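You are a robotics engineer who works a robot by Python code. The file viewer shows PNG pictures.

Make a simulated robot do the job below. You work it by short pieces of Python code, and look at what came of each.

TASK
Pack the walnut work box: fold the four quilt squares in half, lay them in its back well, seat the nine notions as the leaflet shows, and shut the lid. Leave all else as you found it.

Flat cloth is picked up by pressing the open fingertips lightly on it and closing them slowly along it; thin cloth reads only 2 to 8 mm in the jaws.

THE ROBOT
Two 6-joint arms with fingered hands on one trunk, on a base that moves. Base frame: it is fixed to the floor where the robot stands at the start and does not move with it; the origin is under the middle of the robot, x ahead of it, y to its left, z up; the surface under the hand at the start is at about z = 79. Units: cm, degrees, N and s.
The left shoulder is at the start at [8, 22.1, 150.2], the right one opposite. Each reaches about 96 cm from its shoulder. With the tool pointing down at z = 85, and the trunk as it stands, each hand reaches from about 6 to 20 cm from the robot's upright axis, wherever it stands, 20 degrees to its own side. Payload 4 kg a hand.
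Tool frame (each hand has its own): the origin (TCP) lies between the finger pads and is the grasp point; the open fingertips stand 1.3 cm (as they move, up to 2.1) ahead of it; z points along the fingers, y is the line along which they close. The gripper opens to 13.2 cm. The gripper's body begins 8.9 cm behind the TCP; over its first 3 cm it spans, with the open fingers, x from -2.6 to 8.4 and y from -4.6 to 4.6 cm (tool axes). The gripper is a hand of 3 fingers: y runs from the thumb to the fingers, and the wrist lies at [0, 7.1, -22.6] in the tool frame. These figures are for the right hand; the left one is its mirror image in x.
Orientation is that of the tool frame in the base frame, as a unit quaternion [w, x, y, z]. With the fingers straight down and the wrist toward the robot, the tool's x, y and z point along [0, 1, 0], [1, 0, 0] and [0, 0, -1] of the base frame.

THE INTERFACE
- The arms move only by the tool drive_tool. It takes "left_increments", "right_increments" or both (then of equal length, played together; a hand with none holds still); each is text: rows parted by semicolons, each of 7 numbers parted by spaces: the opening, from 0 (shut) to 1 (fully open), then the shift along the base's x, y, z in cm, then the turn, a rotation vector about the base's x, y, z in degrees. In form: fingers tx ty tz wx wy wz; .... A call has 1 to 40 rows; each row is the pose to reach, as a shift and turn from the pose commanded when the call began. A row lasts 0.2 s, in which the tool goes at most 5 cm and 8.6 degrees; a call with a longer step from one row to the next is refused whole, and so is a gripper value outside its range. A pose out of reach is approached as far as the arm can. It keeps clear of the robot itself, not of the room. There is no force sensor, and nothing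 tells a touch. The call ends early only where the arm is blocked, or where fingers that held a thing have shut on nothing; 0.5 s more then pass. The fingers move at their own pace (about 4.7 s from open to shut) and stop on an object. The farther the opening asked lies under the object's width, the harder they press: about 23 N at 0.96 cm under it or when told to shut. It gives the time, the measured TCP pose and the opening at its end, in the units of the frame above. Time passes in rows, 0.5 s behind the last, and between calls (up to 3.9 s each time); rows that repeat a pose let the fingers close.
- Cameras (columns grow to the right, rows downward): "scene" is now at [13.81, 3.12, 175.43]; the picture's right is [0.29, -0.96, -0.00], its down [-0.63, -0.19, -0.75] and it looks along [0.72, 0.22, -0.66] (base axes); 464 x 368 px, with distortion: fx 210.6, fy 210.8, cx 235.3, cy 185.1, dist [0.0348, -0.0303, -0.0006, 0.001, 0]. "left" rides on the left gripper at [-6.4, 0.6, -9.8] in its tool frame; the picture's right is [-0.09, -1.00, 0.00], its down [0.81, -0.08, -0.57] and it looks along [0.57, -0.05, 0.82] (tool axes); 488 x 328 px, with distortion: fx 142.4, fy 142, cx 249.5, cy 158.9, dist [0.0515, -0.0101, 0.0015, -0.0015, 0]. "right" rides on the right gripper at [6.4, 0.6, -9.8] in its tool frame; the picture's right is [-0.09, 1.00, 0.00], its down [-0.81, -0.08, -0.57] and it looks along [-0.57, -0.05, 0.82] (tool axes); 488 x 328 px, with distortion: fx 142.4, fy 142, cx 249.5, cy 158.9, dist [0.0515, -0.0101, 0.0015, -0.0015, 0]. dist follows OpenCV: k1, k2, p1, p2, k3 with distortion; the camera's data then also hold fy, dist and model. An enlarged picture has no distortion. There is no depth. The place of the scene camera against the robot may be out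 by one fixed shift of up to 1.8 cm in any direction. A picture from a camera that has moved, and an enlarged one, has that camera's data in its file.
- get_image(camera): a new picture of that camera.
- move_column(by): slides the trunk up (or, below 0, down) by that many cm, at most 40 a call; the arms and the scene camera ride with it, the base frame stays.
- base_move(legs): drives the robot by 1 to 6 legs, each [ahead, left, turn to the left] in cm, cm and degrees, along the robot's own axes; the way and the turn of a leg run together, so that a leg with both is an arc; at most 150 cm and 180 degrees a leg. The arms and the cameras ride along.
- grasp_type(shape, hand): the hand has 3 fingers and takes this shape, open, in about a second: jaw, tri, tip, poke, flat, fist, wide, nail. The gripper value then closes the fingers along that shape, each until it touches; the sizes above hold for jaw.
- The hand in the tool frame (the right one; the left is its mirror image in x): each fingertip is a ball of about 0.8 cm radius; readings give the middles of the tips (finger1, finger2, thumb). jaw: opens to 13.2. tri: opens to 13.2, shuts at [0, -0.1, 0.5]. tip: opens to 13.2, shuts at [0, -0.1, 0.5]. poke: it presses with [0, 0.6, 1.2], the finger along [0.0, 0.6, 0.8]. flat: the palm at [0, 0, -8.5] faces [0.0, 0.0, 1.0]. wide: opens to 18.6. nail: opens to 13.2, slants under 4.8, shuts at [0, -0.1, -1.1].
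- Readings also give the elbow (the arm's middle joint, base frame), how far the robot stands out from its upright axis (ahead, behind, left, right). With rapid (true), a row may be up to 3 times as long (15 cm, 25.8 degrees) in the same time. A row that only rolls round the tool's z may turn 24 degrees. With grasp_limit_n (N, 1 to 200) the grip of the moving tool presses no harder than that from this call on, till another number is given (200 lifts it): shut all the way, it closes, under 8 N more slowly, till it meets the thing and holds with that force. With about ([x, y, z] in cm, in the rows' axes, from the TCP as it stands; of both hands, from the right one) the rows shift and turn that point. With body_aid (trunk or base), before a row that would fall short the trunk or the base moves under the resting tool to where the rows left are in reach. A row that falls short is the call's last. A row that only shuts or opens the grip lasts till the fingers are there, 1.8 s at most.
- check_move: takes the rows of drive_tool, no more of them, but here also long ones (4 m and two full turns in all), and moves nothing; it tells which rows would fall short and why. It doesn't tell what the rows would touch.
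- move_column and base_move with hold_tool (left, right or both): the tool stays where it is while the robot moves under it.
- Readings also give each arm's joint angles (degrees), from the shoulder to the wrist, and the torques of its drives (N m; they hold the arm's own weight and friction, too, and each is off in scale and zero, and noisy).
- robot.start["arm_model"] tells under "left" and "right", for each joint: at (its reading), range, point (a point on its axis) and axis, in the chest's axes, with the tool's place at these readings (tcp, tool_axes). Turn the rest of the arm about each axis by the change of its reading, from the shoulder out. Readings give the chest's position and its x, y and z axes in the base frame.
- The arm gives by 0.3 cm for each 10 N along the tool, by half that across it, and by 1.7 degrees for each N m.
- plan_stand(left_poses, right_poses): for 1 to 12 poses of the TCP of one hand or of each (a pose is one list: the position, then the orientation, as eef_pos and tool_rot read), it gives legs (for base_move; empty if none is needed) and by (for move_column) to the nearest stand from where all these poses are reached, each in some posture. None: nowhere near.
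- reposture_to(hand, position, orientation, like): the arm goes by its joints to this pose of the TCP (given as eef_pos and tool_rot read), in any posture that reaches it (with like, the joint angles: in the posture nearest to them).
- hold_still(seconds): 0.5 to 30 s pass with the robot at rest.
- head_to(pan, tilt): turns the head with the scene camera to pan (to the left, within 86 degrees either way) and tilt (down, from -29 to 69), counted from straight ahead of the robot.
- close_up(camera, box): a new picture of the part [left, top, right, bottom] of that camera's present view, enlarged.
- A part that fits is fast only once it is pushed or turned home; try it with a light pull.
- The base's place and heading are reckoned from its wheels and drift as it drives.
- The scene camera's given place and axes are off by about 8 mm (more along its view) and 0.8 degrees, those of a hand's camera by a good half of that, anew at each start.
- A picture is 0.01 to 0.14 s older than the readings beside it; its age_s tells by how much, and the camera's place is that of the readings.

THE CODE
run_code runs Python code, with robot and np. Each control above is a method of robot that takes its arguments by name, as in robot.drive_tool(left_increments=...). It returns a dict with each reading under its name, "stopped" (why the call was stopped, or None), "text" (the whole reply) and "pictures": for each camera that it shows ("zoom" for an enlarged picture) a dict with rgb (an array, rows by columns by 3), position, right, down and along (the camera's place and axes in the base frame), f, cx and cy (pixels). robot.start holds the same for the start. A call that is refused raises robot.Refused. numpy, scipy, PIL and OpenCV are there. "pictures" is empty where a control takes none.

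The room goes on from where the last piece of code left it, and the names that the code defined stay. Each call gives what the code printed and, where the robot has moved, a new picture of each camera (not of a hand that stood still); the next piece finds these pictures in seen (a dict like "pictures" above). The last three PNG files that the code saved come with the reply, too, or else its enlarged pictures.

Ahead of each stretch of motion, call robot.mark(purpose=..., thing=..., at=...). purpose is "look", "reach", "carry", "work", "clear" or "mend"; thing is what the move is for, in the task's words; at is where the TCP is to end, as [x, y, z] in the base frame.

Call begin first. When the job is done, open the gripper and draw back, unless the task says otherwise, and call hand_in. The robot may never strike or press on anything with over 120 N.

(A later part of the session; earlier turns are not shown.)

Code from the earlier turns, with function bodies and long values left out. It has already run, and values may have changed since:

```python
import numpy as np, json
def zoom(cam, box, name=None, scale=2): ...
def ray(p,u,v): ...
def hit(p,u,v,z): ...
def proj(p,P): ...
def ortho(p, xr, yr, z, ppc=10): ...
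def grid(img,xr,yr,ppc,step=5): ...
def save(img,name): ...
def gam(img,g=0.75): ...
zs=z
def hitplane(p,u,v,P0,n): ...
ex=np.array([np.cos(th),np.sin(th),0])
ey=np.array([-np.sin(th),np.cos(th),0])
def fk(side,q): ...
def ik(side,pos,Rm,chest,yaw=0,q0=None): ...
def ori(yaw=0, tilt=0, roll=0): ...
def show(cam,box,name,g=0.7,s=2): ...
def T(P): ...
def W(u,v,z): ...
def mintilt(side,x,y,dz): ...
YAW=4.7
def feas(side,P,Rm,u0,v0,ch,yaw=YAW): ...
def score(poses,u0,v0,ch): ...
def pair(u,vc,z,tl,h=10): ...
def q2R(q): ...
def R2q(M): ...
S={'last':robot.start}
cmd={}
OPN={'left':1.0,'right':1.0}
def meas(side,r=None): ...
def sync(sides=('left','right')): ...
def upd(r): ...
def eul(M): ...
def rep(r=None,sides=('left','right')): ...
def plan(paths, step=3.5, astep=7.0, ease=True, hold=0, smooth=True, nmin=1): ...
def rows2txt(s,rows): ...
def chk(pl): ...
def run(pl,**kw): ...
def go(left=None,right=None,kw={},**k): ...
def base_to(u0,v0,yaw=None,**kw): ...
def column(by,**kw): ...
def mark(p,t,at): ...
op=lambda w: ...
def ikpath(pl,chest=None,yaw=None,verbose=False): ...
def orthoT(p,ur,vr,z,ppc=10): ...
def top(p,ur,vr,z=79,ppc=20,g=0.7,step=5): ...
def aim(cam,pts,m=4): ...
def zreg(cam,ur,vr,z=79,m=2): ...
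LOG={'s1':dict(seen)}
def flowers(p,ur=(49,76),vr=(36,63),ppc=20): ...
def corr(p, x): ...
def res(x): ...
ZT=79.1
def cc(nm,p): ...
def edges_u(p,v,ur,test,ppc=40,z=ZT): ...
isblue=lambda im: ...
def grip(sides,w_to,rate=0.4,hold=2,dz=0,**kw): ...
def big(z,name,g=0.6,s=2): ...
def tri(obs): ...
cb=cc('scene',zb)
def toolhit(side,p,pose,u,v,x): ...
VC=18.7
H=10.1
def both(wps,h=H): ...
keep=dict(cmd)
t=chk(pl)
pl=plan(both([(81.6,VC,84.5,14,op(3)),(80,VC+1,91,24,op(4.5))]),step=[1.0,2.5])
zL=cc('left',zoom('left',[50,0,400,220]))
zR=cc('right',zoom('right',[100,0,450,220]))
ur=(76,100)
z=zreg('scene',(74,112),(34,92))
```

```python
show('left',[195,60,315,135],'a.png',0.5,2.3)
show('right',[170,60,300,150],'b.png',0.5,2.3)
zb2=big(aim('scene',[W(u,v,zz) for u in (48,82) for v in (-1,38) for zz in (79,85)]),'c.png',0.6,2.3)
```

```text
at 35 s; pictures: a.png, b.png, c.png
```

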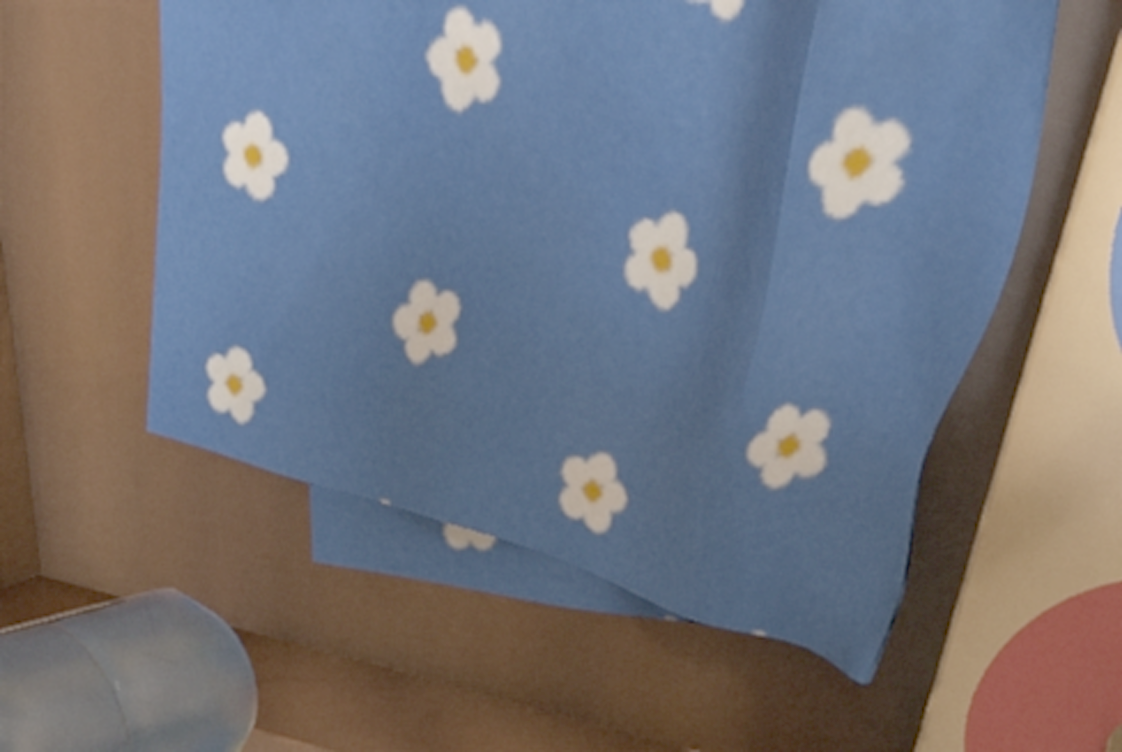

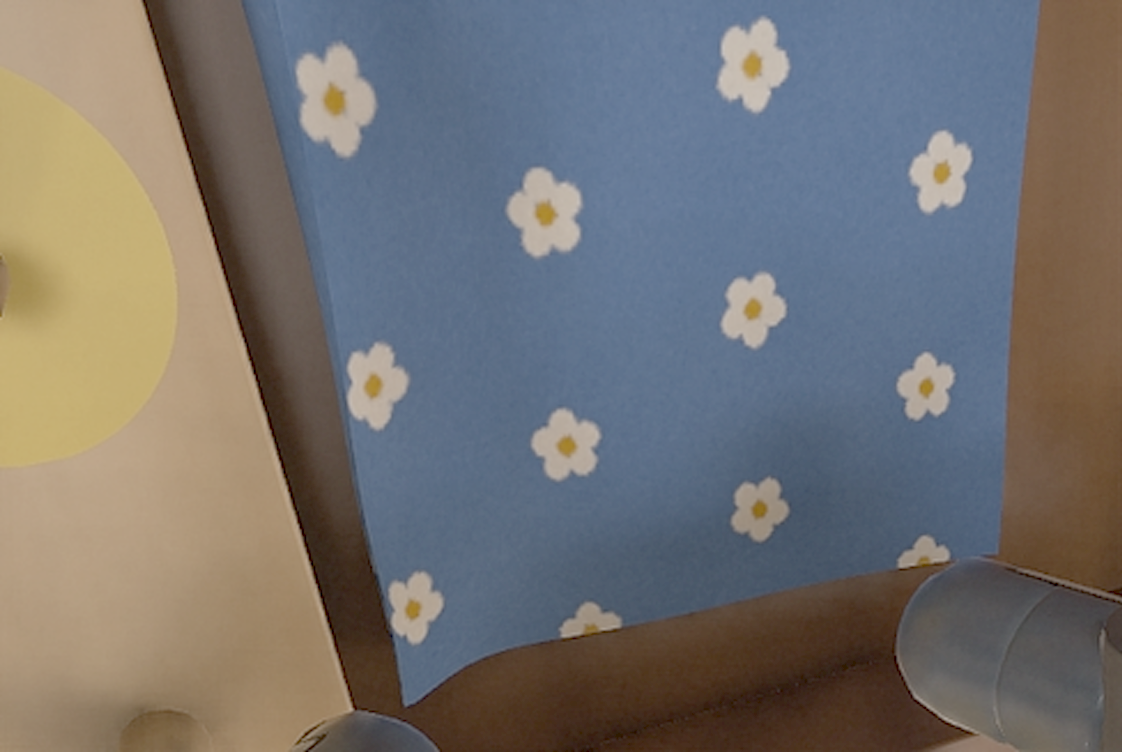

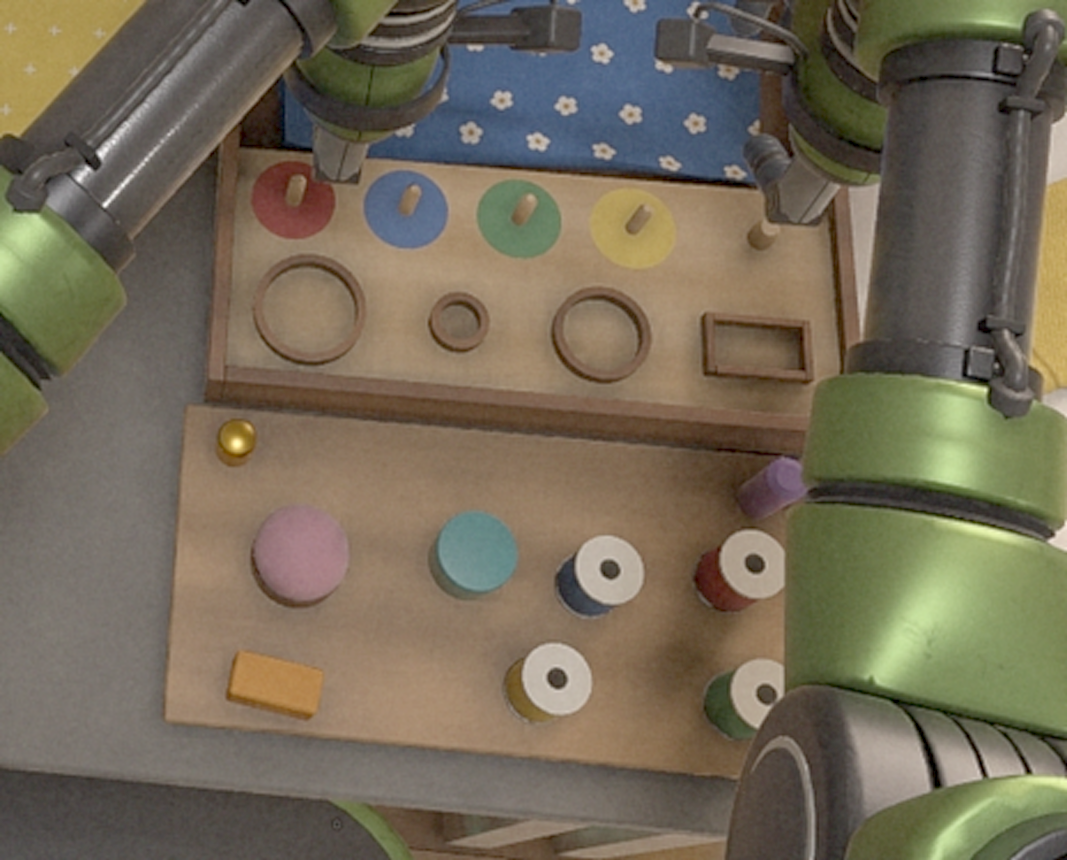

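```python
import re
def query(s):
    t=robot.check_move(**{s+'_increments':f'{OPN[s]:.4f} 0 0 0 0 0 0'})['text']
    tips=np.array(eval(re.search(s+r' fingertips at the last pose[^:]*: (\[\[.*?\]\])',t).group(1)))
    loc=np.array(S['last'][s+'_fingertips'])
    return tips-(cmd[s][0]+loc@cmd[s][1].T), t.split('\n')[0]
print(query('left')); print(query('right'))
print(T(hit(cc('scene',zb2),295/2.3,201/2.3,82.3)),T(hit(cc('scene',zb2),633/2.3,228/2.3,82.3)),'before',T(hit(cb,307/2.5,565/2.5,82.3)),T(hit(cb,713/2.5,600/2.5,82.3)))
X,e=tri([(cc('scene',zs),661/2,505/2),(cc('scene',z:=aim('scene',[W(u,v,zz) for u in (86,112) for v in (36,92) for zz in (110,116)])),828/2,477/2)]); print('shelf corner',T(X),e)
for ch in (149,150,151,152):
    print(ch,[(u,round(score(pair(u,50,80.2,0),30,37,ch))) for u in (70,72,74,76,78,80)], 'lay',round(score(pair(93,18.7,95,33)+pair(81.5,18.7,83.3,12),30,37,ch)))
```

```text
(array([[ 0.21,  0.19, -0.09],
       [ 0.2 ,  0.2 , -0.14],
       [ 0.18,  0.19, -0.02]]), 'every row is in reach')
(array([[ 0.49, -0.09, -1.58],
       [ 0.53, -0.14, -1.71],
       [ 0.59, -0.17, -1.54]]), 'every row is in reach')
[75.49 30.38 82.3 ] [75.69 13.53 82.3 ] before [77.35 30.43 82.3 ] [77.44 13.5  82.3 ]
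shelf corner [ 90.77  40.94 113.51] 0.12201863773472368
149 [(70, -1), (72, -1), (74, -1), (76, -1), (78, -1), (80, 0)] lay 2
150 [(70, -1), (72, -1), (74, -1), (76, -1), (78, 1), (80, -1)] lay 4
151 [(70, -1), (72, -1), (74, -1), (76, 1), (78, 3), (80, -1)] lay 6
152 [(70, -1), (72, 0), (74, 2), (76, 3), (78, -1), (80, -1)] lay 8
at 35 s; pictures: scene, 091_zoom.png
```

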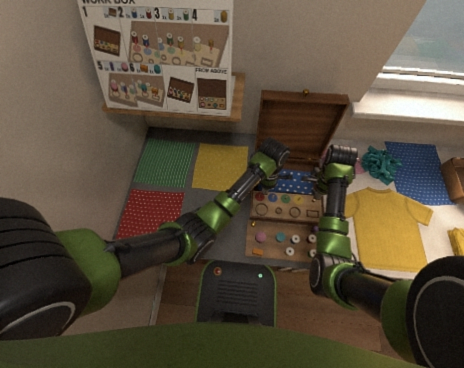

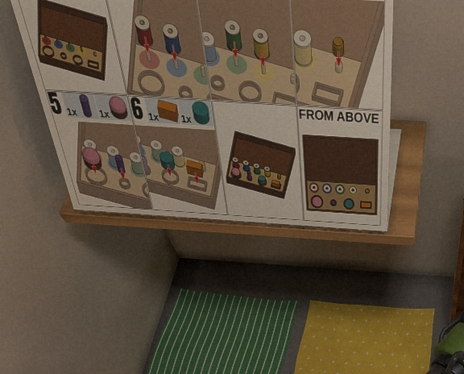

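```python
mark('reach','yellow quilt square',W(83.6,59.7,82))
column(2.8); rep()
def tipTCP(tip,M,loc): return np.array(tip)-M@np.array(loc)
TH=np.array([0,-3.2,0.4]); M30=ori(YAW,30)
tl=tipTCP(W(81.3,59.8,ZT+0.8),M30,TH); tr=tipTCP(W(81.3,39.9,ZT+0.8),M30,TH); print(T(tl),T(tr))
up=np.array([0,0,1.])
pl=plan({'left':[(W(82,46,92),M30,None),(tl+5*up-1.5*ey,M30,None),(tl+0.9*up,M30,None)],'right':[(W(82,26,92),M30,None),(tr+5*up-1.5*ey,M30,None),(tr+0.9*up,M30,None)]},step=[4,3.5,1.6])
_=ikpath(pl); t=chk(pl); print(t)
if 'fall short' not in t:
    r=run(pl); rep()
```

```text
t 36.1 stopped None base [26.76, 39.49, 4.5] chest [27.21, 39.32, 151.98]
left uvz [80.1  29.96 93.69] yaw/tilt/roll [ 4.74 23.77  0.08] w 4.54 err [0. 0. 0.] q [-36.7, 16.7, 0.0, 79.8, 10.1, -109.3, 38.9] tau [1.42, 11.48, 1.58, 6.63, 0.37, -0.08, 0.08] tips [[-1.2, 3.07, 0.5], [1.2, 3.1, 0.46], [-0.02, -3.22, 0.4]]
right uvz [80.47  9.5  92.13] yaw/tilt/roll [ 4.62 22.6  -0.02] w 4.54 err [0. 0. 0.] q [7.7, 3.3, 0.0, 94.7, -2.6, -115.1, -8.4] tau [-1.01, 11.36, -0.51, 8.21, 0.11, -0.15, 0.14] tips [[1.23, 2.99, 0.59], [-1.14, 3.11, 0.5], [0.08, -3.27, 0.36]]
[83.87 59.8  81.85] [83.87 39.9  81.85]
left maxerr 0.00 rows bad [] pitch -109.6 -90.6 elbow min 74.5 last [  1.34   5.9    0.    74.48  -0.19 -90.61  -1.12]
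right maxerr 0.00 rows bad [] pitch -114.1 -84.5 elbow min 56.8 last [-31.74  18.89   0.    56.83   5.35 -84.49  30.62]
every row is in reach
left fingertips at the last pose, as now bent (base frame): [[81.8, 65.5, 83.9], [81.6, 67.9, 83.9], [76.2, 66.3, 80.8]]
right fingertips at the last pose, as now bent (base frame): [[83.1, 48.0, 83.8], [83.4, 45.6, 83.9], [77.8, 46.4, 80.8]]
t 39.7 stopped None base [26.77, 39.49, 4.5] chest [27.26, 39.52, 151.96]
left uvz [83.9  59.79 82.81] yaw/tilt/roll [ 4.5  30.11 -0.12] w 4.54 err [ 0.03 -0.01  0.06] q [0.9, 5.2, 0.0, 76.0, 0.0, -91.0, -1.1] tau [0.9, 6.9, 1.45, 6.33, 0.32, -0.02, 0.15] tips [[-1.2, 3.07, 0.5], [1.2, 3.1, 0.46], [-0.02, -3.22, 0.4]]
right uvz [83.93 39.88 82.8 ] yaw/tilt/roll [ 4.76 29.86 -0.09] w 4.54 err [ 0.06 -0.02  0.05] q [-31.5, 17.8, 0.0, 59.2, 5.2, -85.6, 30.6] tau [-0.02, 15.3, -1.02, 6.86, 0.1, 0.06, 0.15] tips [[1.23, 2.99, 0.59], [-1.14, 3.11, 0.5], [0.08, -3.27, 0.36]]
at 40 s; pictures: scene, right, left
```

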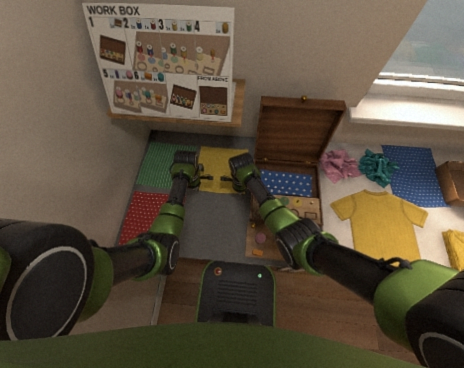

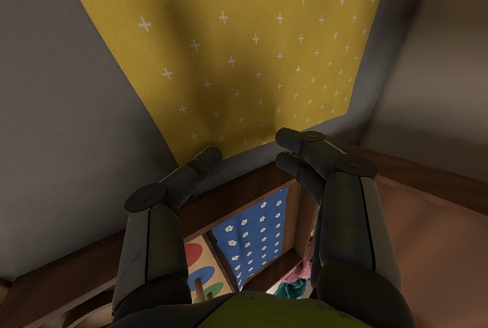

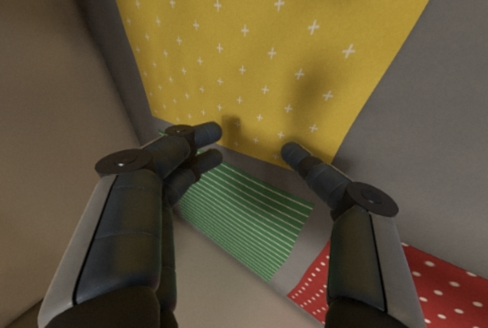

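```python
LOG['s5']=dict(seen)
mark('work','yellow quilt square (draw it out from under the shelf)',tl-16*ex)
pl=plan({'left':[(tl-0.2*up,None,None),(tl-0.2*up-16*ex+0.7*ey,None,None)],'right':[(tr-0.2*up,None,None),(tr-0.2*up-16*ex+0.7*ey,None,None)]},step=[0.5,2.0],smooth=True)
_=ikpath(pl); r=run(pl); rep()
ur=(58,92); vr=(32,68)
z=zreg('scene',ur,vr); save(top(cc('scene',z),ur,vr,ZT,22),'a.png')
save(np.hstack([top(cc('left',robot.get_image(camera='left')['pictures']['left']),ur,(50,68),ZT,22),top(cc('right',robot.get_image(camera='right')['pictures']['right']),ur,(32,50),ZT,22)]),'b.png')
```

```text
left maxerr 0.00 rows bad [] pitch -90.1 -88.6 elbow min 72.1 last [  3.25 -18.15   0.    96.59  -0.53 -88.66  -2.98]
right maxerr 0.00 rows bad [] pitch -87.1 -82.3 elbow min 54.1 last [-46.11  -1.78   0.    81.59   7.33 -87.    45.07]
t 42.7 stopped None base [26.77, 39.49, 4.5] chest [27.15, 39.43, 151.97]
left uvz [68.27 60.44 81.93] yaw/tilt/roll [ 4.46 30.42 -0.29] w 4.45 err [ 0.4  -0.03  0.28] q [3.2, -18.2, 0.0, 97.4, -0.3, -88.7, -3.4] tau [1.19, -5.06, 1.66, 2.63, 0.03, -1.23, 0.18] tips [[-1.2, 3.07, 0.5], [1.2, 3.1, 0.46], [-0.05, -3.09, 0.48]]
right uvz [68.15 40.63 81.9 ] yaw/tilt/roll [ 4.7  29.96  0.  ] w 4.42 err [0.27 0.06 0.25] q [-46.0, -2.0, 0.0, 82.6, 7.1, -87.5, 45.2] tau [-1.56, 2.92, -0.78, 3.65, 1.07, -0.68, 0.02] tips [[1.23, 2.99, 0.59], [-1.14, 3.11, 0.5], [0.02, -3.11, 0.42]]
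at 43 s; pictures: scene, right, left, a.png, b.png
```

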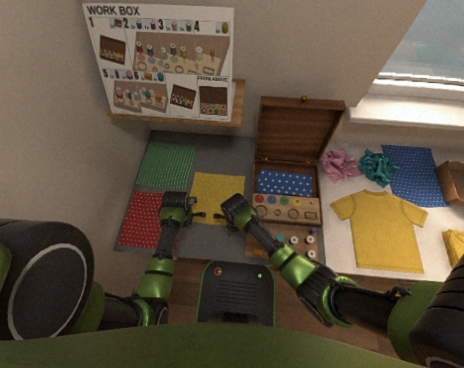

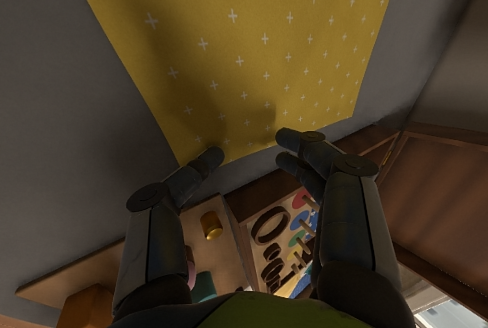

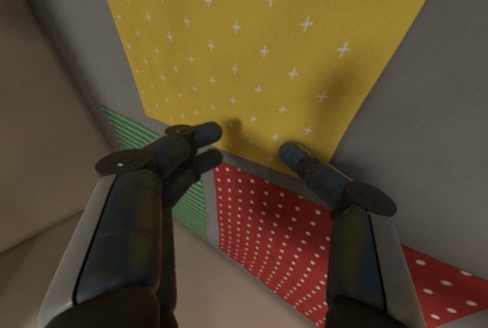

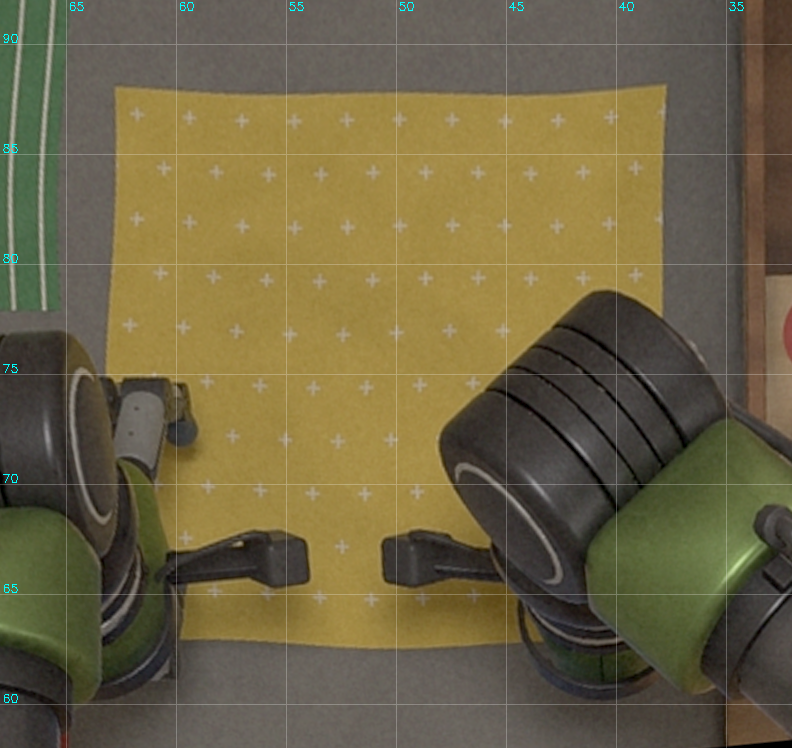

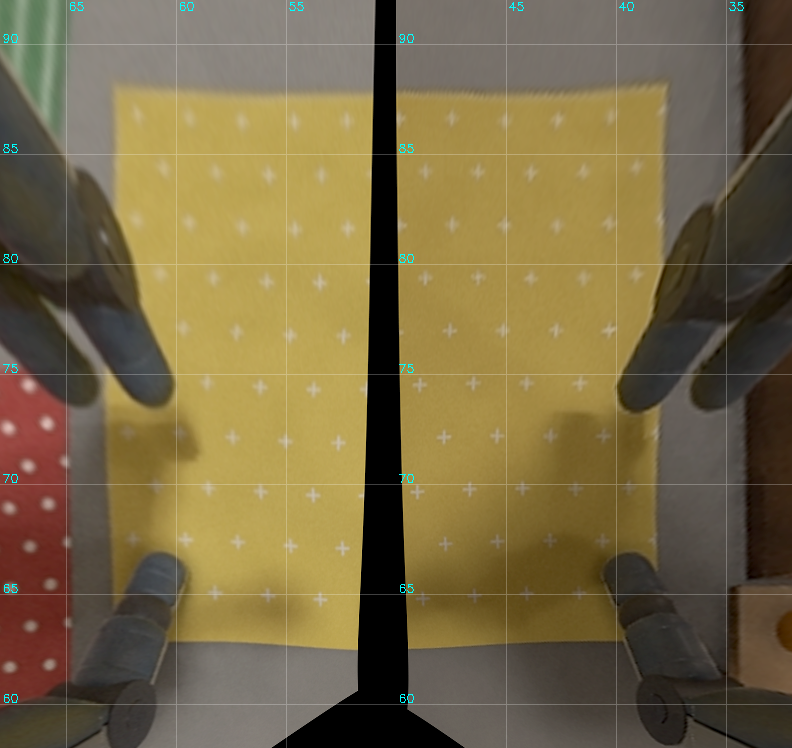

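```python
def pinch_approach(uL,vL,uR,vR,thing,via=None):
    yw=YAW-np.degrees(np.arctan2(uL-uR,vL-vR))
    L=(via['left'] if via else [])+[(W(uL,vL,82.0),ori(yw,3),op(4.5)),(W(uL,vL,80.1),ori(yw,0),op(4.5))]
    Rr=(via['right'] if via else [])+[(W(uR,vR,82.0),ori(yw,3),op(4.5)),(W(uR,vR,80.05),ori(yw,0),op(4.5))]
    mark('reach',thing,W(uL,vL,80.1))
    return L,Rr
via={s_:[(cmd[s_][0]+1.8*up+1.0*ex,ori(YAW,25),None),(cmd[s_][0]+2.0*up+5.5*ex,ori(YAW,12),None)] for s_ in cmd}
L_,R_=pinch_approach(75.2,60.5,75.25,40.6,'yellow quilt square',via)
pl=plan({'left':L_,'right':R_},step=[1.5,2.5,1.5,0.6],astep=6)
_=ikpath(pl); t=chk(pl); print(t)
```

```text
left maxerr 0.00 rows bad [] pitch -114.6 -92.3 elbow min 57.8 last [   2.02   14.32    0.     57.75   -1.16 -112.29   -1.73]
right maxerr 0.00 rows bad [] pitch -104.4 -89.9 elbow min 28.1 last [-30.19  32.59   0.    28.14  18.87 -96.63  25.93]
every row is in reach
left fingertips at the last pose, as now bent (base frame): [[73.2, 65.5, 79.7], [73.0, 67.9, 79.6], [67.1, 66.2, 79.7]]
right fingertips at the last pose, as now bent (base frame): [[74.6, 48.0, 79.6], [74.9, 45.7, 79.6], [68.6, 46.3, 79.7]]
at 43 s; pictures: scene
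```

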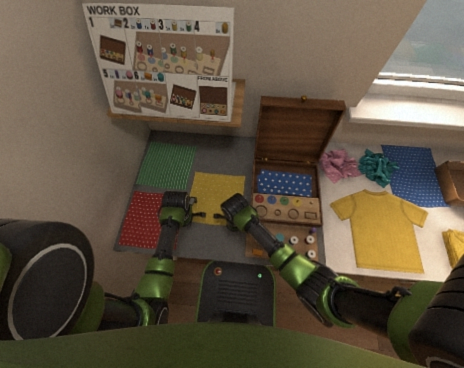

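```python
r=run(pl); rep()
if not r['stopped']:
    mark('work','yellow quilt square (fold in half)',cmd['left'][0])
    r=grip(['left','right'],0,rate=0.4,hold=1); rep()
    z=zreg('scene',ur,vr); save(top(cc('scene',z),ur,vr,ZT,22),'a.png')
    save(np.hstack([top(cc('left',robot.get_image(camera='left')['pictures']['left']),ur,(50,68),ZT,22),top(cc('right',robot.get_image(camera='right')['pictures']['right']),ur,(32,50),ZT,22)]),'b.png')
```

```text
t 45.4 stopped None base [26.76, 39.49, 4.5] chest [27.06, 39.44, 151.99]
left uvz [75.3  60.47 80.48] yaw/tilt/roll [ 4.62  0.3  -0.5 ] w 4.67 err [ 0.1  -0.02  0.38] q [1.9, 13.4, 0.0, 60.2, -1.0, -113.3, -2.2] tau [1.31, 7.26, 1.37, 3.81, 0.12, 0.31, 0.13] tips [[-1.16, 3.01, 0.52], [1.2, 3.1, 0.46], [0.0, -3.25, 0.49]]
right uvz [75.36 40.57 80.42] yaw/tilt/roll [ 4.94  0.16 -0.01] w 4.61 err [ 0.11 -0.02  0.37] q [-30.0, 29.9, 0.0, 34.2, 18.8, -99.6, 27.0] tau [0.03, 13.22, 0.28, 2.65, 0.08, 0.61, 0.02] tips [[1.23, 2.99, 0.59], [-1.19, 3.02, 0.51], [-0.03, -3.29, 0.45]]
STOPPED stopped in row 2 (left hand): the held thing left the tool; the commanded pose is now the measured one
clock: 47.0
left_eef_pos: [70.37, 66.51, 80.52]
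left_tool_rot: [0.006, 0.678, 0.735, 0.002]
left_width: 3.87
left_shape: jaw
left_fingertips: [[-1.2, 2.73, 0.5], [1.19, 2.7, 0.47], [0.02, -2.72, 0.4]]
left_joint angles: [1.9, 13.3, 0.0, 60.8, -1.1, -113.3, -2.2]
left_joint torques: [1.38, 7.73, 1.72, 4.32, 0.2, -0.42, 0.19]
left_elbow: [45.3, 63.49, 116.3]
right_eef_pos: [72.22, 46.72, 80.4]
right_tool_rot: [0.003, 0.677, 0.736, 0.004]
right_width: 3.14
right_shape: jaw
right_fingertips: [[1.17, 2.32, 0.51], [-1.21, 2.09, 0.44], [-0.05, -2.24, 0.31]]
right_joint angles: [-29.9, 29.7, 0.0, 35.0, 18.8, -99.3, 27.2]
right_joint torques: [-1.38, 16.14, -0.74, 4.35, 0.4, -0.11, -0.05]
right_elbow: [54.7, 30.5, 121.3]
left joints allow a turn about the tool's z of: [170.0, -170.0]
right joints allow a turn about the tool's z of: [140.0, -210.0]
trunk travel left (down, up): [-77.2, 6.8]
robot x, y, heading: [26.76, 39.49, 4.6]
stands out: [59.0, 29.0, 30.0, 32.0]
chest position: [27.28, 39.51, 151.95]
chest axes: [[0.9966, 0.0829, -0.0023], [-0.0829, 0.9966, -0.0005], [0.0023, 0.0007, 1.0]]
head pan, tilt: [5.0, 65.9]
stopped in row 2 (left hand): the held thing left the tool; the commanded pose is now the measured one
t 47.0 stopped stopped in row 2 (left hand): the held thing left the tool; the commanded pose is now the measured one base [26.76, 39.49, 4.6] chest [27.28, 39.51, 151.95]
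left uvz [75.58 60.52 80.52] yaw/tilt/roll [ 4.62  0.63 -0.35] w 3.87 err [0. 0. 0.] q [1.9, 13.3, 0.0, 60.8, -1.1, -113.3, -2.2] tau [1.38, 7.73, 1.72, 4.32, 0.2, -0.42, 0.19] tips [[-1.2, 2.73, 0.5], [1.19, 2.7, 0.47], [0.02, -2.72, 0.4]]
right uvz [75.81 40.65 80.4 ] yaw/tilt/roll [4.78 0.57 0.06] w 3.14 err [0. 0. 0.] q [-29.9, 29.7, 0.0, 35.0, 18.8, -99.3, 27.2] tau [-1.38, 16.14, -0.74, 4.35, 0.4, -0.11, -0.05] tips [[1.17, 2.32, 0.51], [-1.21, 2.09, 0.44], [-0.05, -2.24, 0.31]]
at 47 s; pictures: scene, right, left, a.png, b.png
```

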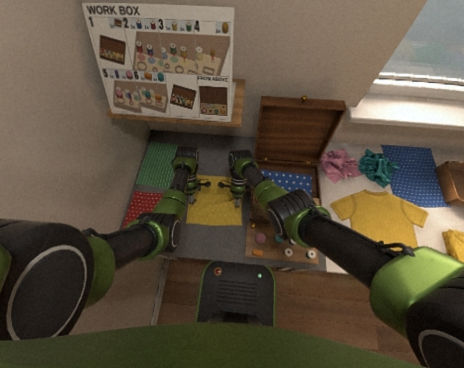

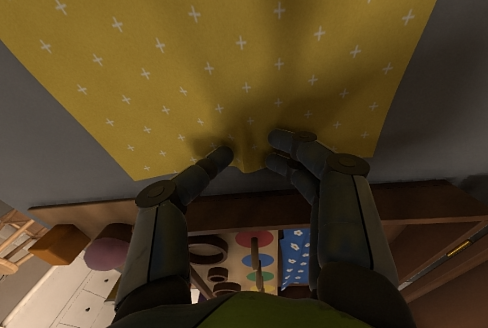

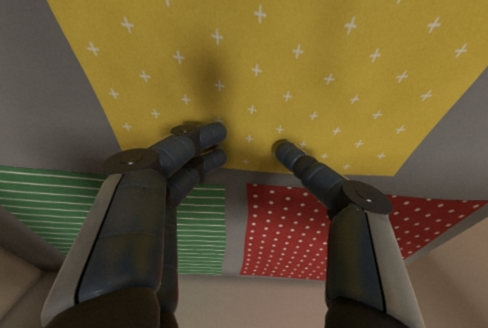

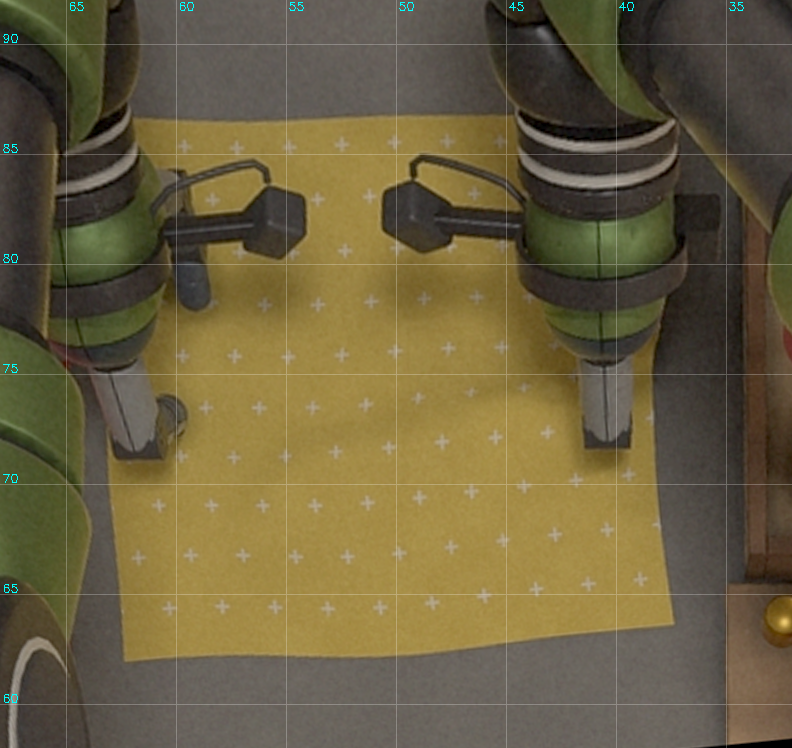

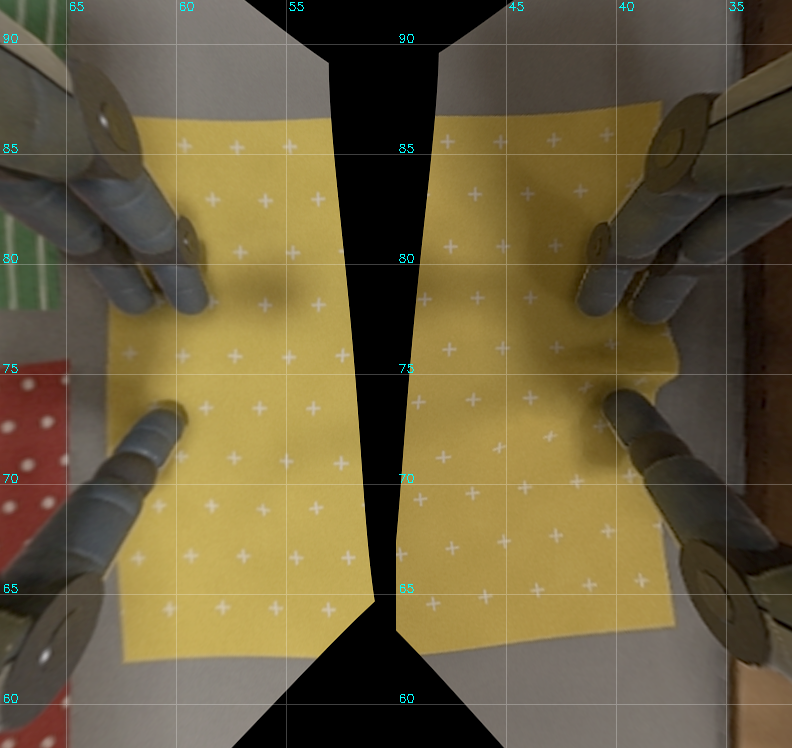

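```python
OPN['left']=op(3.87); OPN['right']=op(3.14)
mark('mend','yellow quilt square',W(74.7,60.5,80.0))
Ml=ori(YAW+1.5,1.3); Mr=ori(YAW+0.3,0.8)
pR=W(75.5,40.65,80.05)
pl={'left':[(W(75.5,60.5,81.2),Ml,op(3.9)),(W(75.1,60.5,81.3),Ml,op(4.6)),(W(74.7,60.5,81.1),Ml,op(4.6)),(W(74.6,60.5,80.5),Ml,op(4.6)),(W(74.6,60.5,80.0),Ml,op(4.6))],
    'right':[(pR,Mr,op(3.14))]*5}
r=run(pl); rep()
save(np.hstack([top(cc('left',robot.get_image(camera='left')['pictures']['left']),ur,(50,68),ZT,22),top(cc('right',robot.get_image(camera='right')['pictures']['right']),ur,(32,50),ZT,22)]),'b.png')
```

```text
t 48.6 stopped None base [26.77, 39.49, 4.6] chest [27.11, 39.41, 151.99]
left uvz [74.51 60.52 80.48] yaw/tilt/roll [6.16 0.74 0.2 ] w 4.74 err [-0.09  0.01  0.48] q [1.9, 11.5, 0.0, 62.9, -0.5, -113.7, -0.5] tau [1.09, 4.74, 1.53, 2.24, 0.31, 1.11, 0.08] tips [[-1.13, 3.1, 0.48], [1.23, 3.13, 0.53], [0.01, -3.32, 0.47]]
right uvz [75.71 40.66 80.48] yaw/tilt/roll [4.95 1.06 0.2 ] w 2.94 err [0.2  0.03 0.43] q [-30.1, 29.3, 0.0, 35.7, 18.6, -99.3, 27.1] tau [-1.82, 9.35, -1.27, 1.15, 0.65, -0.54, -0.06] tips [[1.23, 2.41, 0.67], [-1.2, 2.37, 0.55], [0.04, -2.46, 0.43]]
at 49 s; pictures: scene, left, b.png
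```

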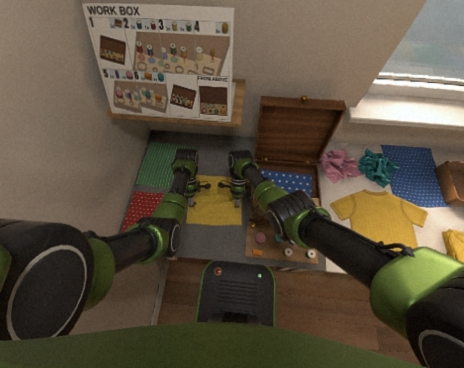

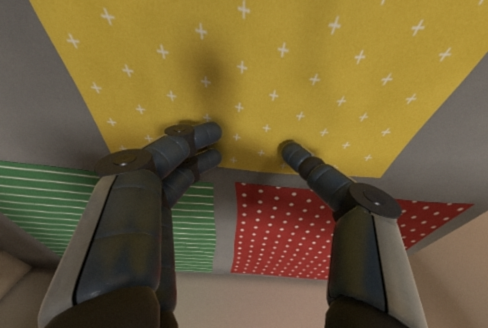

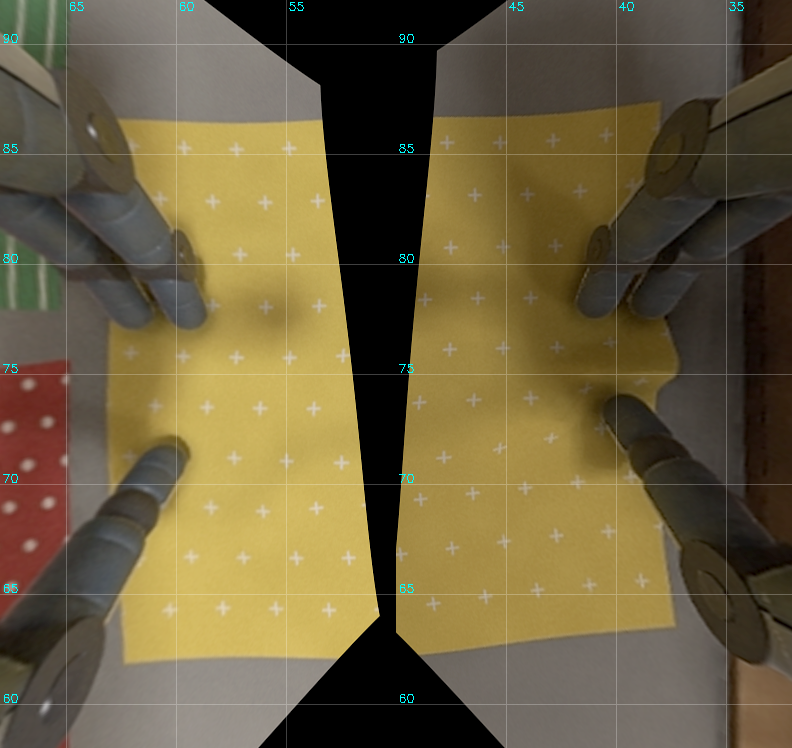

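```python
OPN['left']=op(4.6); OPN['right']=op(3.14)
mark('work','yellow quilt square (fold in half)',cmd['left'][0])
r=grip(['left','right'],0,rate=0.4,hold=1); rep()
def handtop(ur,vr,vm,name,z=ZT,ppc=22,g=0.7):
    save(np.hstack([top(cc('left',robot.get_image(camera='left')['pictures']['left']),ur,(vm,vr[1]),z,ppc,g),top(cc('right',robot.get_image(camera='right')['pictures']['right']),ur,(vr[0],vm),z,ppc,g)]),name)
z=zreg('scene',ur,vr); save(top(cc('scene',z),ur,vr,ZT,22),'a.png'); handtop(ur,vr,50,'b.png')
```

```text
t 52.2 stopped None base [26.77, 39.49, 4.5] chest [27.17, 39.47, 151.97]
left uvz [74.52 60.51 80.25] yaw/tilt/roll [6.16 0.98 0.11] w 0.99 err [-0.08  0.    0.25] q [1.9, 11.3, 0.0, 62.9, -0.5, -113.2, -0.5] tau [1.27, 5.96, 1.61, 3.09, 0.22, 0.31, 0.11] tips [[-1.21, 0.62, 0.32], [1.25, 0.83, 0.38], [0.05, -0.54, -0.13]]
right uvz [75.53 40.66 80.25] yaw/tilt/roll [5.11 0.9  0.2 ] w 0.54 err [0.02 0.01 0.2 ] q [-30.1, 29.2, 0.0, 35.3, 18.7, -99.1, 26.9] tau [-0.79, 13.76, -0.72, 3.04, 0.2, -0.35, 0.21] tips [[1.2, 0.65, 0.24], [-1.27, 0.46, 0.33], [0.05, -0.54, -0.09]]
at 52 s; pictures: scene, right, left, a.png, b.png
```

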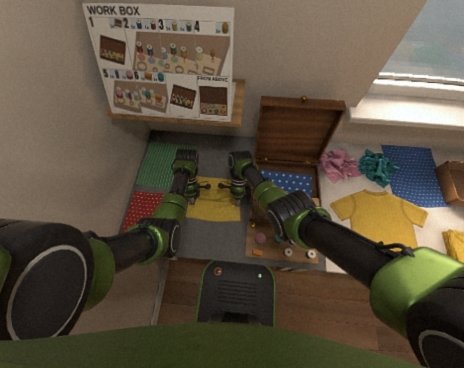

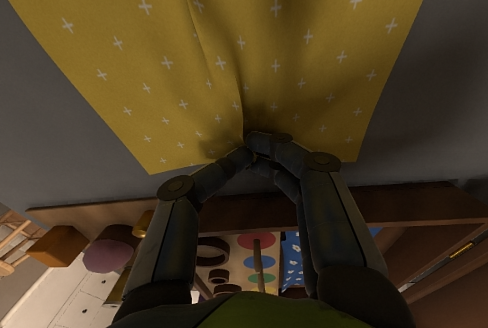

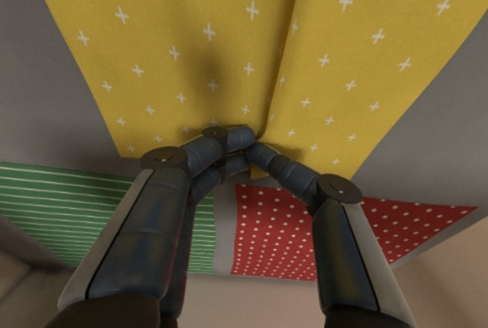

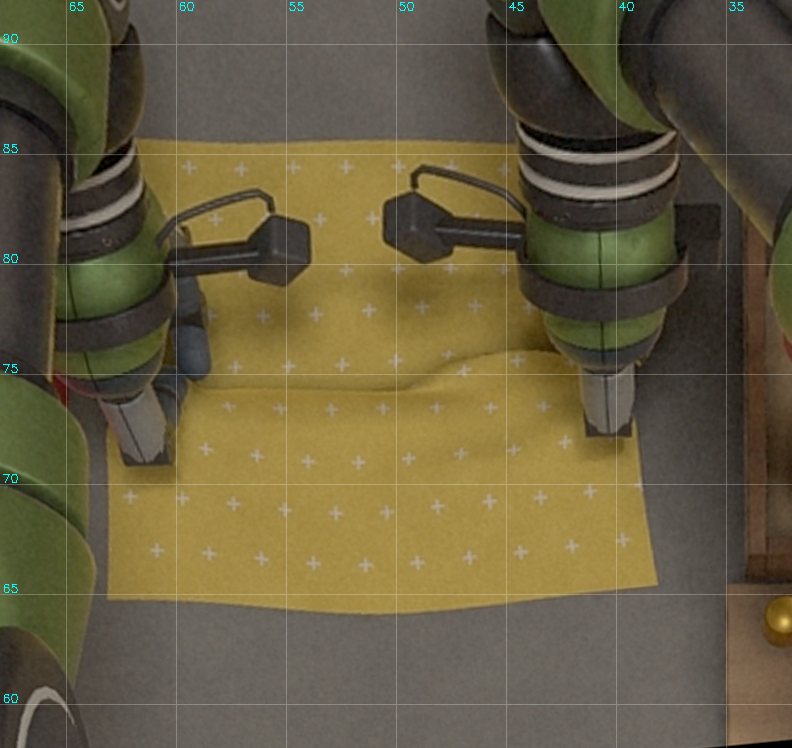

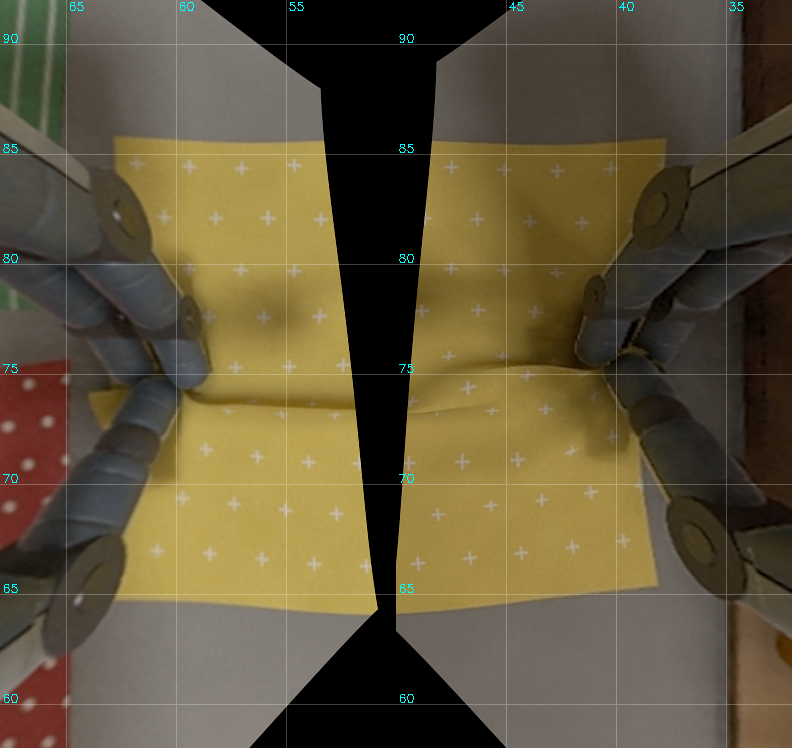

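```python
def lift_carry(thing,zend,dsep=0.15):
    pl_,pr_=T(cmd['left'][0]),T(cmd['right'][0]); h=np.linalg.norm(pl_[:2]-pr_[:2])/2+dsep; c=(pl_+pr_)/2; du=(pl_[0]-pr_[0])/2
    wps=[(c[0],c[1],83,6,du*0.8),(c[0]+1.5,c[1]-0.5,90,21,du*0.3),(80,c[1]-5,97.3,33,0),(84,31,97.8,35,0),(88,20.5,97.5,34,0),(92.2,VC,95.3,33,0),(92.9,VC,zend,32,0)]
    P={'left':[(W(u+d,v+h,z),ori(YAW,t),None) for u,v,z,t,d in wps],'right':[(W(u-d,v-h,z),ori(YAW,t),None) for u,v,z,t,d in wps]}
    mark('carry',thing,P['left'][-1][0])
    return plan(P,step=[1.2,2,2.5,3.5,3.5,2.2,1.3],astep=5.5),h
pl,H=lift_carry('yellow quilt square',93.0); print(H)
_=ikpath(pl); t=chk(pl); print(len(pl['left']),t)
def welllook():
    z=aim('scene',[W(u,v,zz) for u in (76,98) for v in (1,36) for zz in (79,90)]); big(z,'a.png')
    a=show('left',[50,0,400,220],'b.png',0.55); b=show('right',[100,0,450,220],'c.png',0.55); return cc('scene',z),cc('left',a),cc('right',b)
if 'fall short' not in t:
    r=run(pl); rep(); ZZ=welllook()
```

```text
10.085196273853883
left maxerr 0.02 rows bad [] pitch -115.0 -91.1 elbow min 50.3 last [-31.58  33.79   0.    50.34   4.33 -91.14  31.6 ]
right maxerr 0.00 rows bad [] pitch -111.7 -98.7 elbow min 35.5 last [   7.17   17.99    0.     75.29   -1.08 -101.44   -7.51]
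23 every row is in reach
left fingertips at the last pose, as now bent (base frame): [[90.9, 35.2, 92.9], [90.8, 37.6, 93.0], [89.6, 36.3, 92.7]]
right fingertips at the last pose, as now bent (base frame): [[92.3, 17.4, 93.0], [92.4, 15.0, 93.0], [91.3, 16.1, 92.7]]
t 57.4 stopped None base [26.77, 39.49, 4.5] chest [27.4, 39.29, 151.96]
left uvz [92.83 28.61 92.86] yaw/tilt/roll [ 4.63 32.14  0.27] w 0.9 err [-0.06 -0.18 -0.14] q [-32.3, 32.7, 0.0, 52.6, 4.0, -92.0, 32.1] tau [1.58, 15.31, 1.53, 5.84, -0.08, -0.01, 0.32] tips [[-1.21, 0.62, 0.32], [1.24, 0.61, 0.21], [0.05, -0.54, -0.13]]
right uvz [92.82  8.46 92.95] yaw/tilt/roll [ 4.81 32.06  0.3 ] w 0.51 err [-0.07 -0.16 -0.05] q [7.7, 16.7, 0.0, 77.7, -0.8, -102.2, -7.9] tau [-0.01, 14.67, -1.11, 7.69, -0.29, 0.28, 0.34] tips [[1.2, 0.65, 0.24], [-1.27, 0.46, 0.33], [-0.01, -0.47, 0.11]]
at 58 s; pictures: scene, right, left, a.png, b.png, c.png
```

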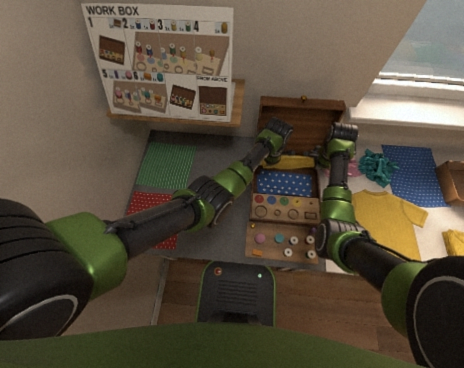

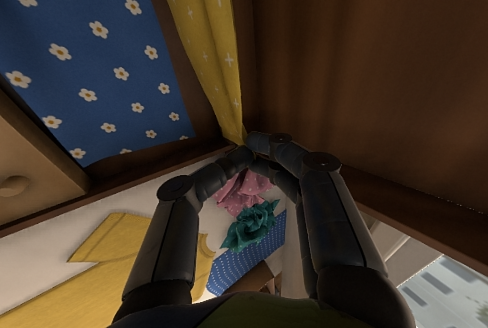

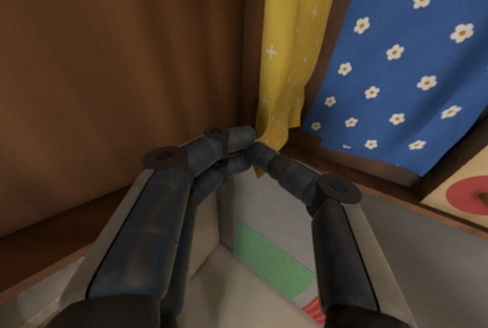

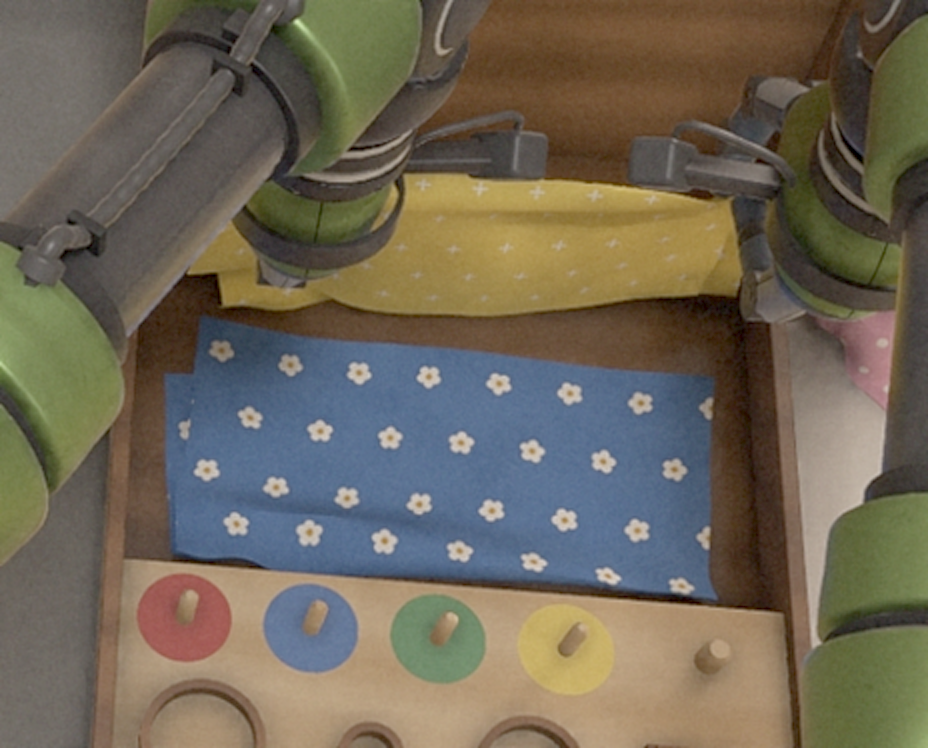

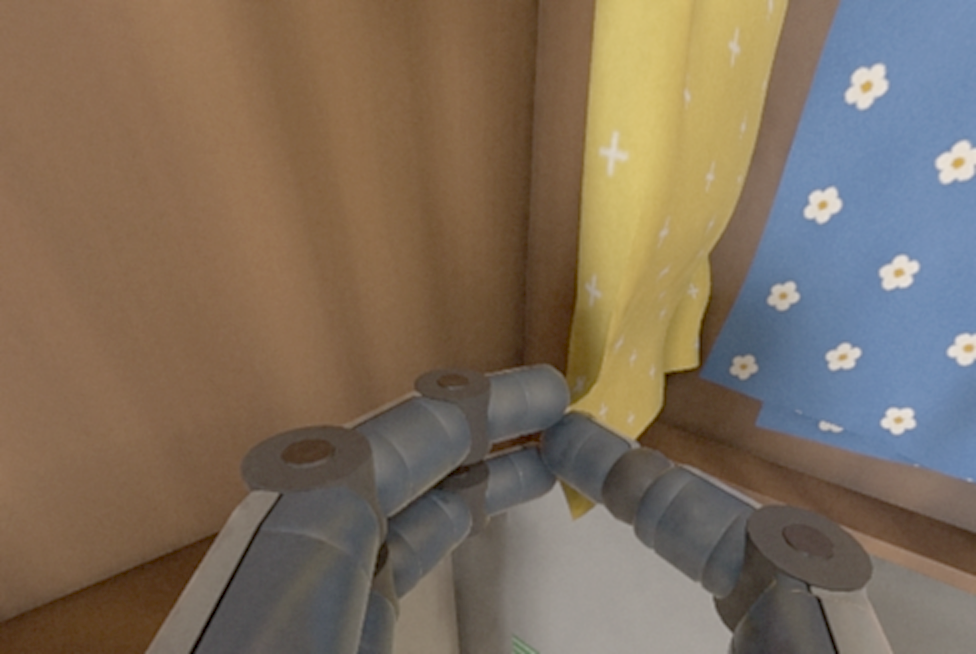

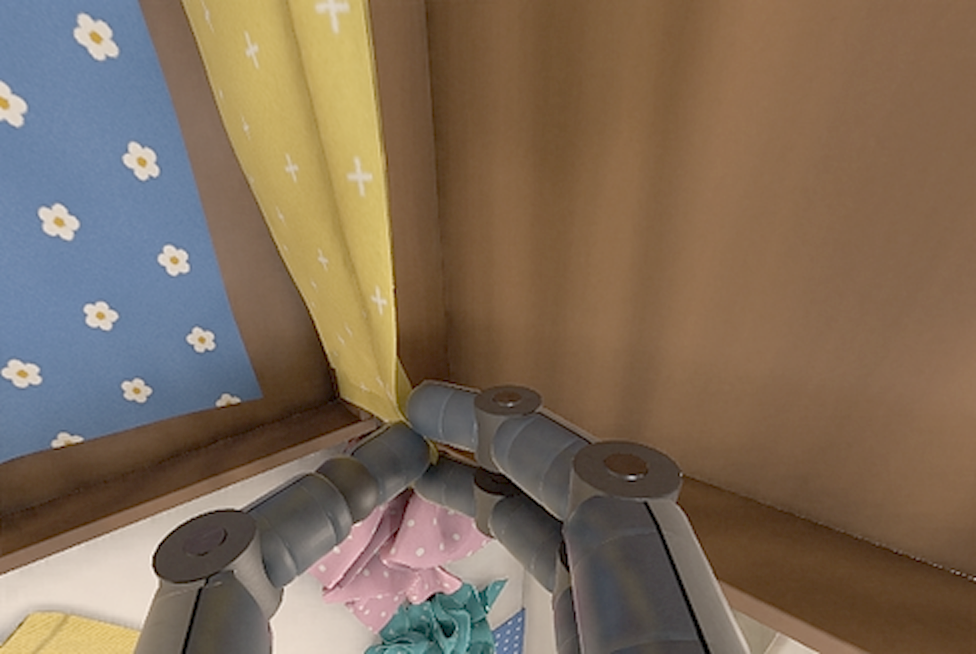

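```python
zs_,zL,zR=ZZ
for nm,a,b in (('far corner L',(222,307),(698,367)),('near corner L',(188,272),(640,437)),('blue top corner',(201,317),(700,378)),('blue bottom corner',(165,374),(757,428)),('blue fold corner',(173,555),None)):
    if b: X,e=tri([(zs_,a[0]/2,a[1]/2),(zL,b[0]/2,b[1]/2)]); print(nm,T(X),e)
X,e=tri([(zs_,713/2,378/2),(zR,261/2,398/2)]); print('blue R',T(X),e)
for zz in (80,81,82): print(zz,T(hit(zs_,480/2,316/2,zz)),T(hit(zL,787/2,0,zz)),T(hit(zR,185/2,0,zz)),T(hit(zR,340/2,398/2,zz)),T(hit(zs_,740/2,295/2,zz)))
```

```text
far corner L [91.9  29.38 81.46] 0.046772703805471376
near corner L [92.27 31.57 84.91] 0.5220414604942548
blue top corner [91.84 30.28 80.39] 0.049439251724144186
blue bottom corner [88.55 31.84 80.43] 0.05483551500090937
blue R [90.88  5.78 80.48] 0.03348305315211626
80 [93.47 16.72 80.  ] [92.89 17.22 80.  ] [92.87 20.27 80.  ] [95.18  4.16 80.  ] [95.88  4.04 80.  ]
81 [92.91 16.95 81.  ] [92.68 17.46 81.  ] [92.65 20.01 81.  ] [94.86  4.64 81.  ] [95.29  4.41 81.  ]
82 [92.34 17.18 82.  ] [92.46 17.7  82.  ] [92.44 19.76 82.  ] [94.54  5.12 82.  ] [94.69  4.77 82.  ]
at 58 s; pictures: none, as the robot has not moved
```

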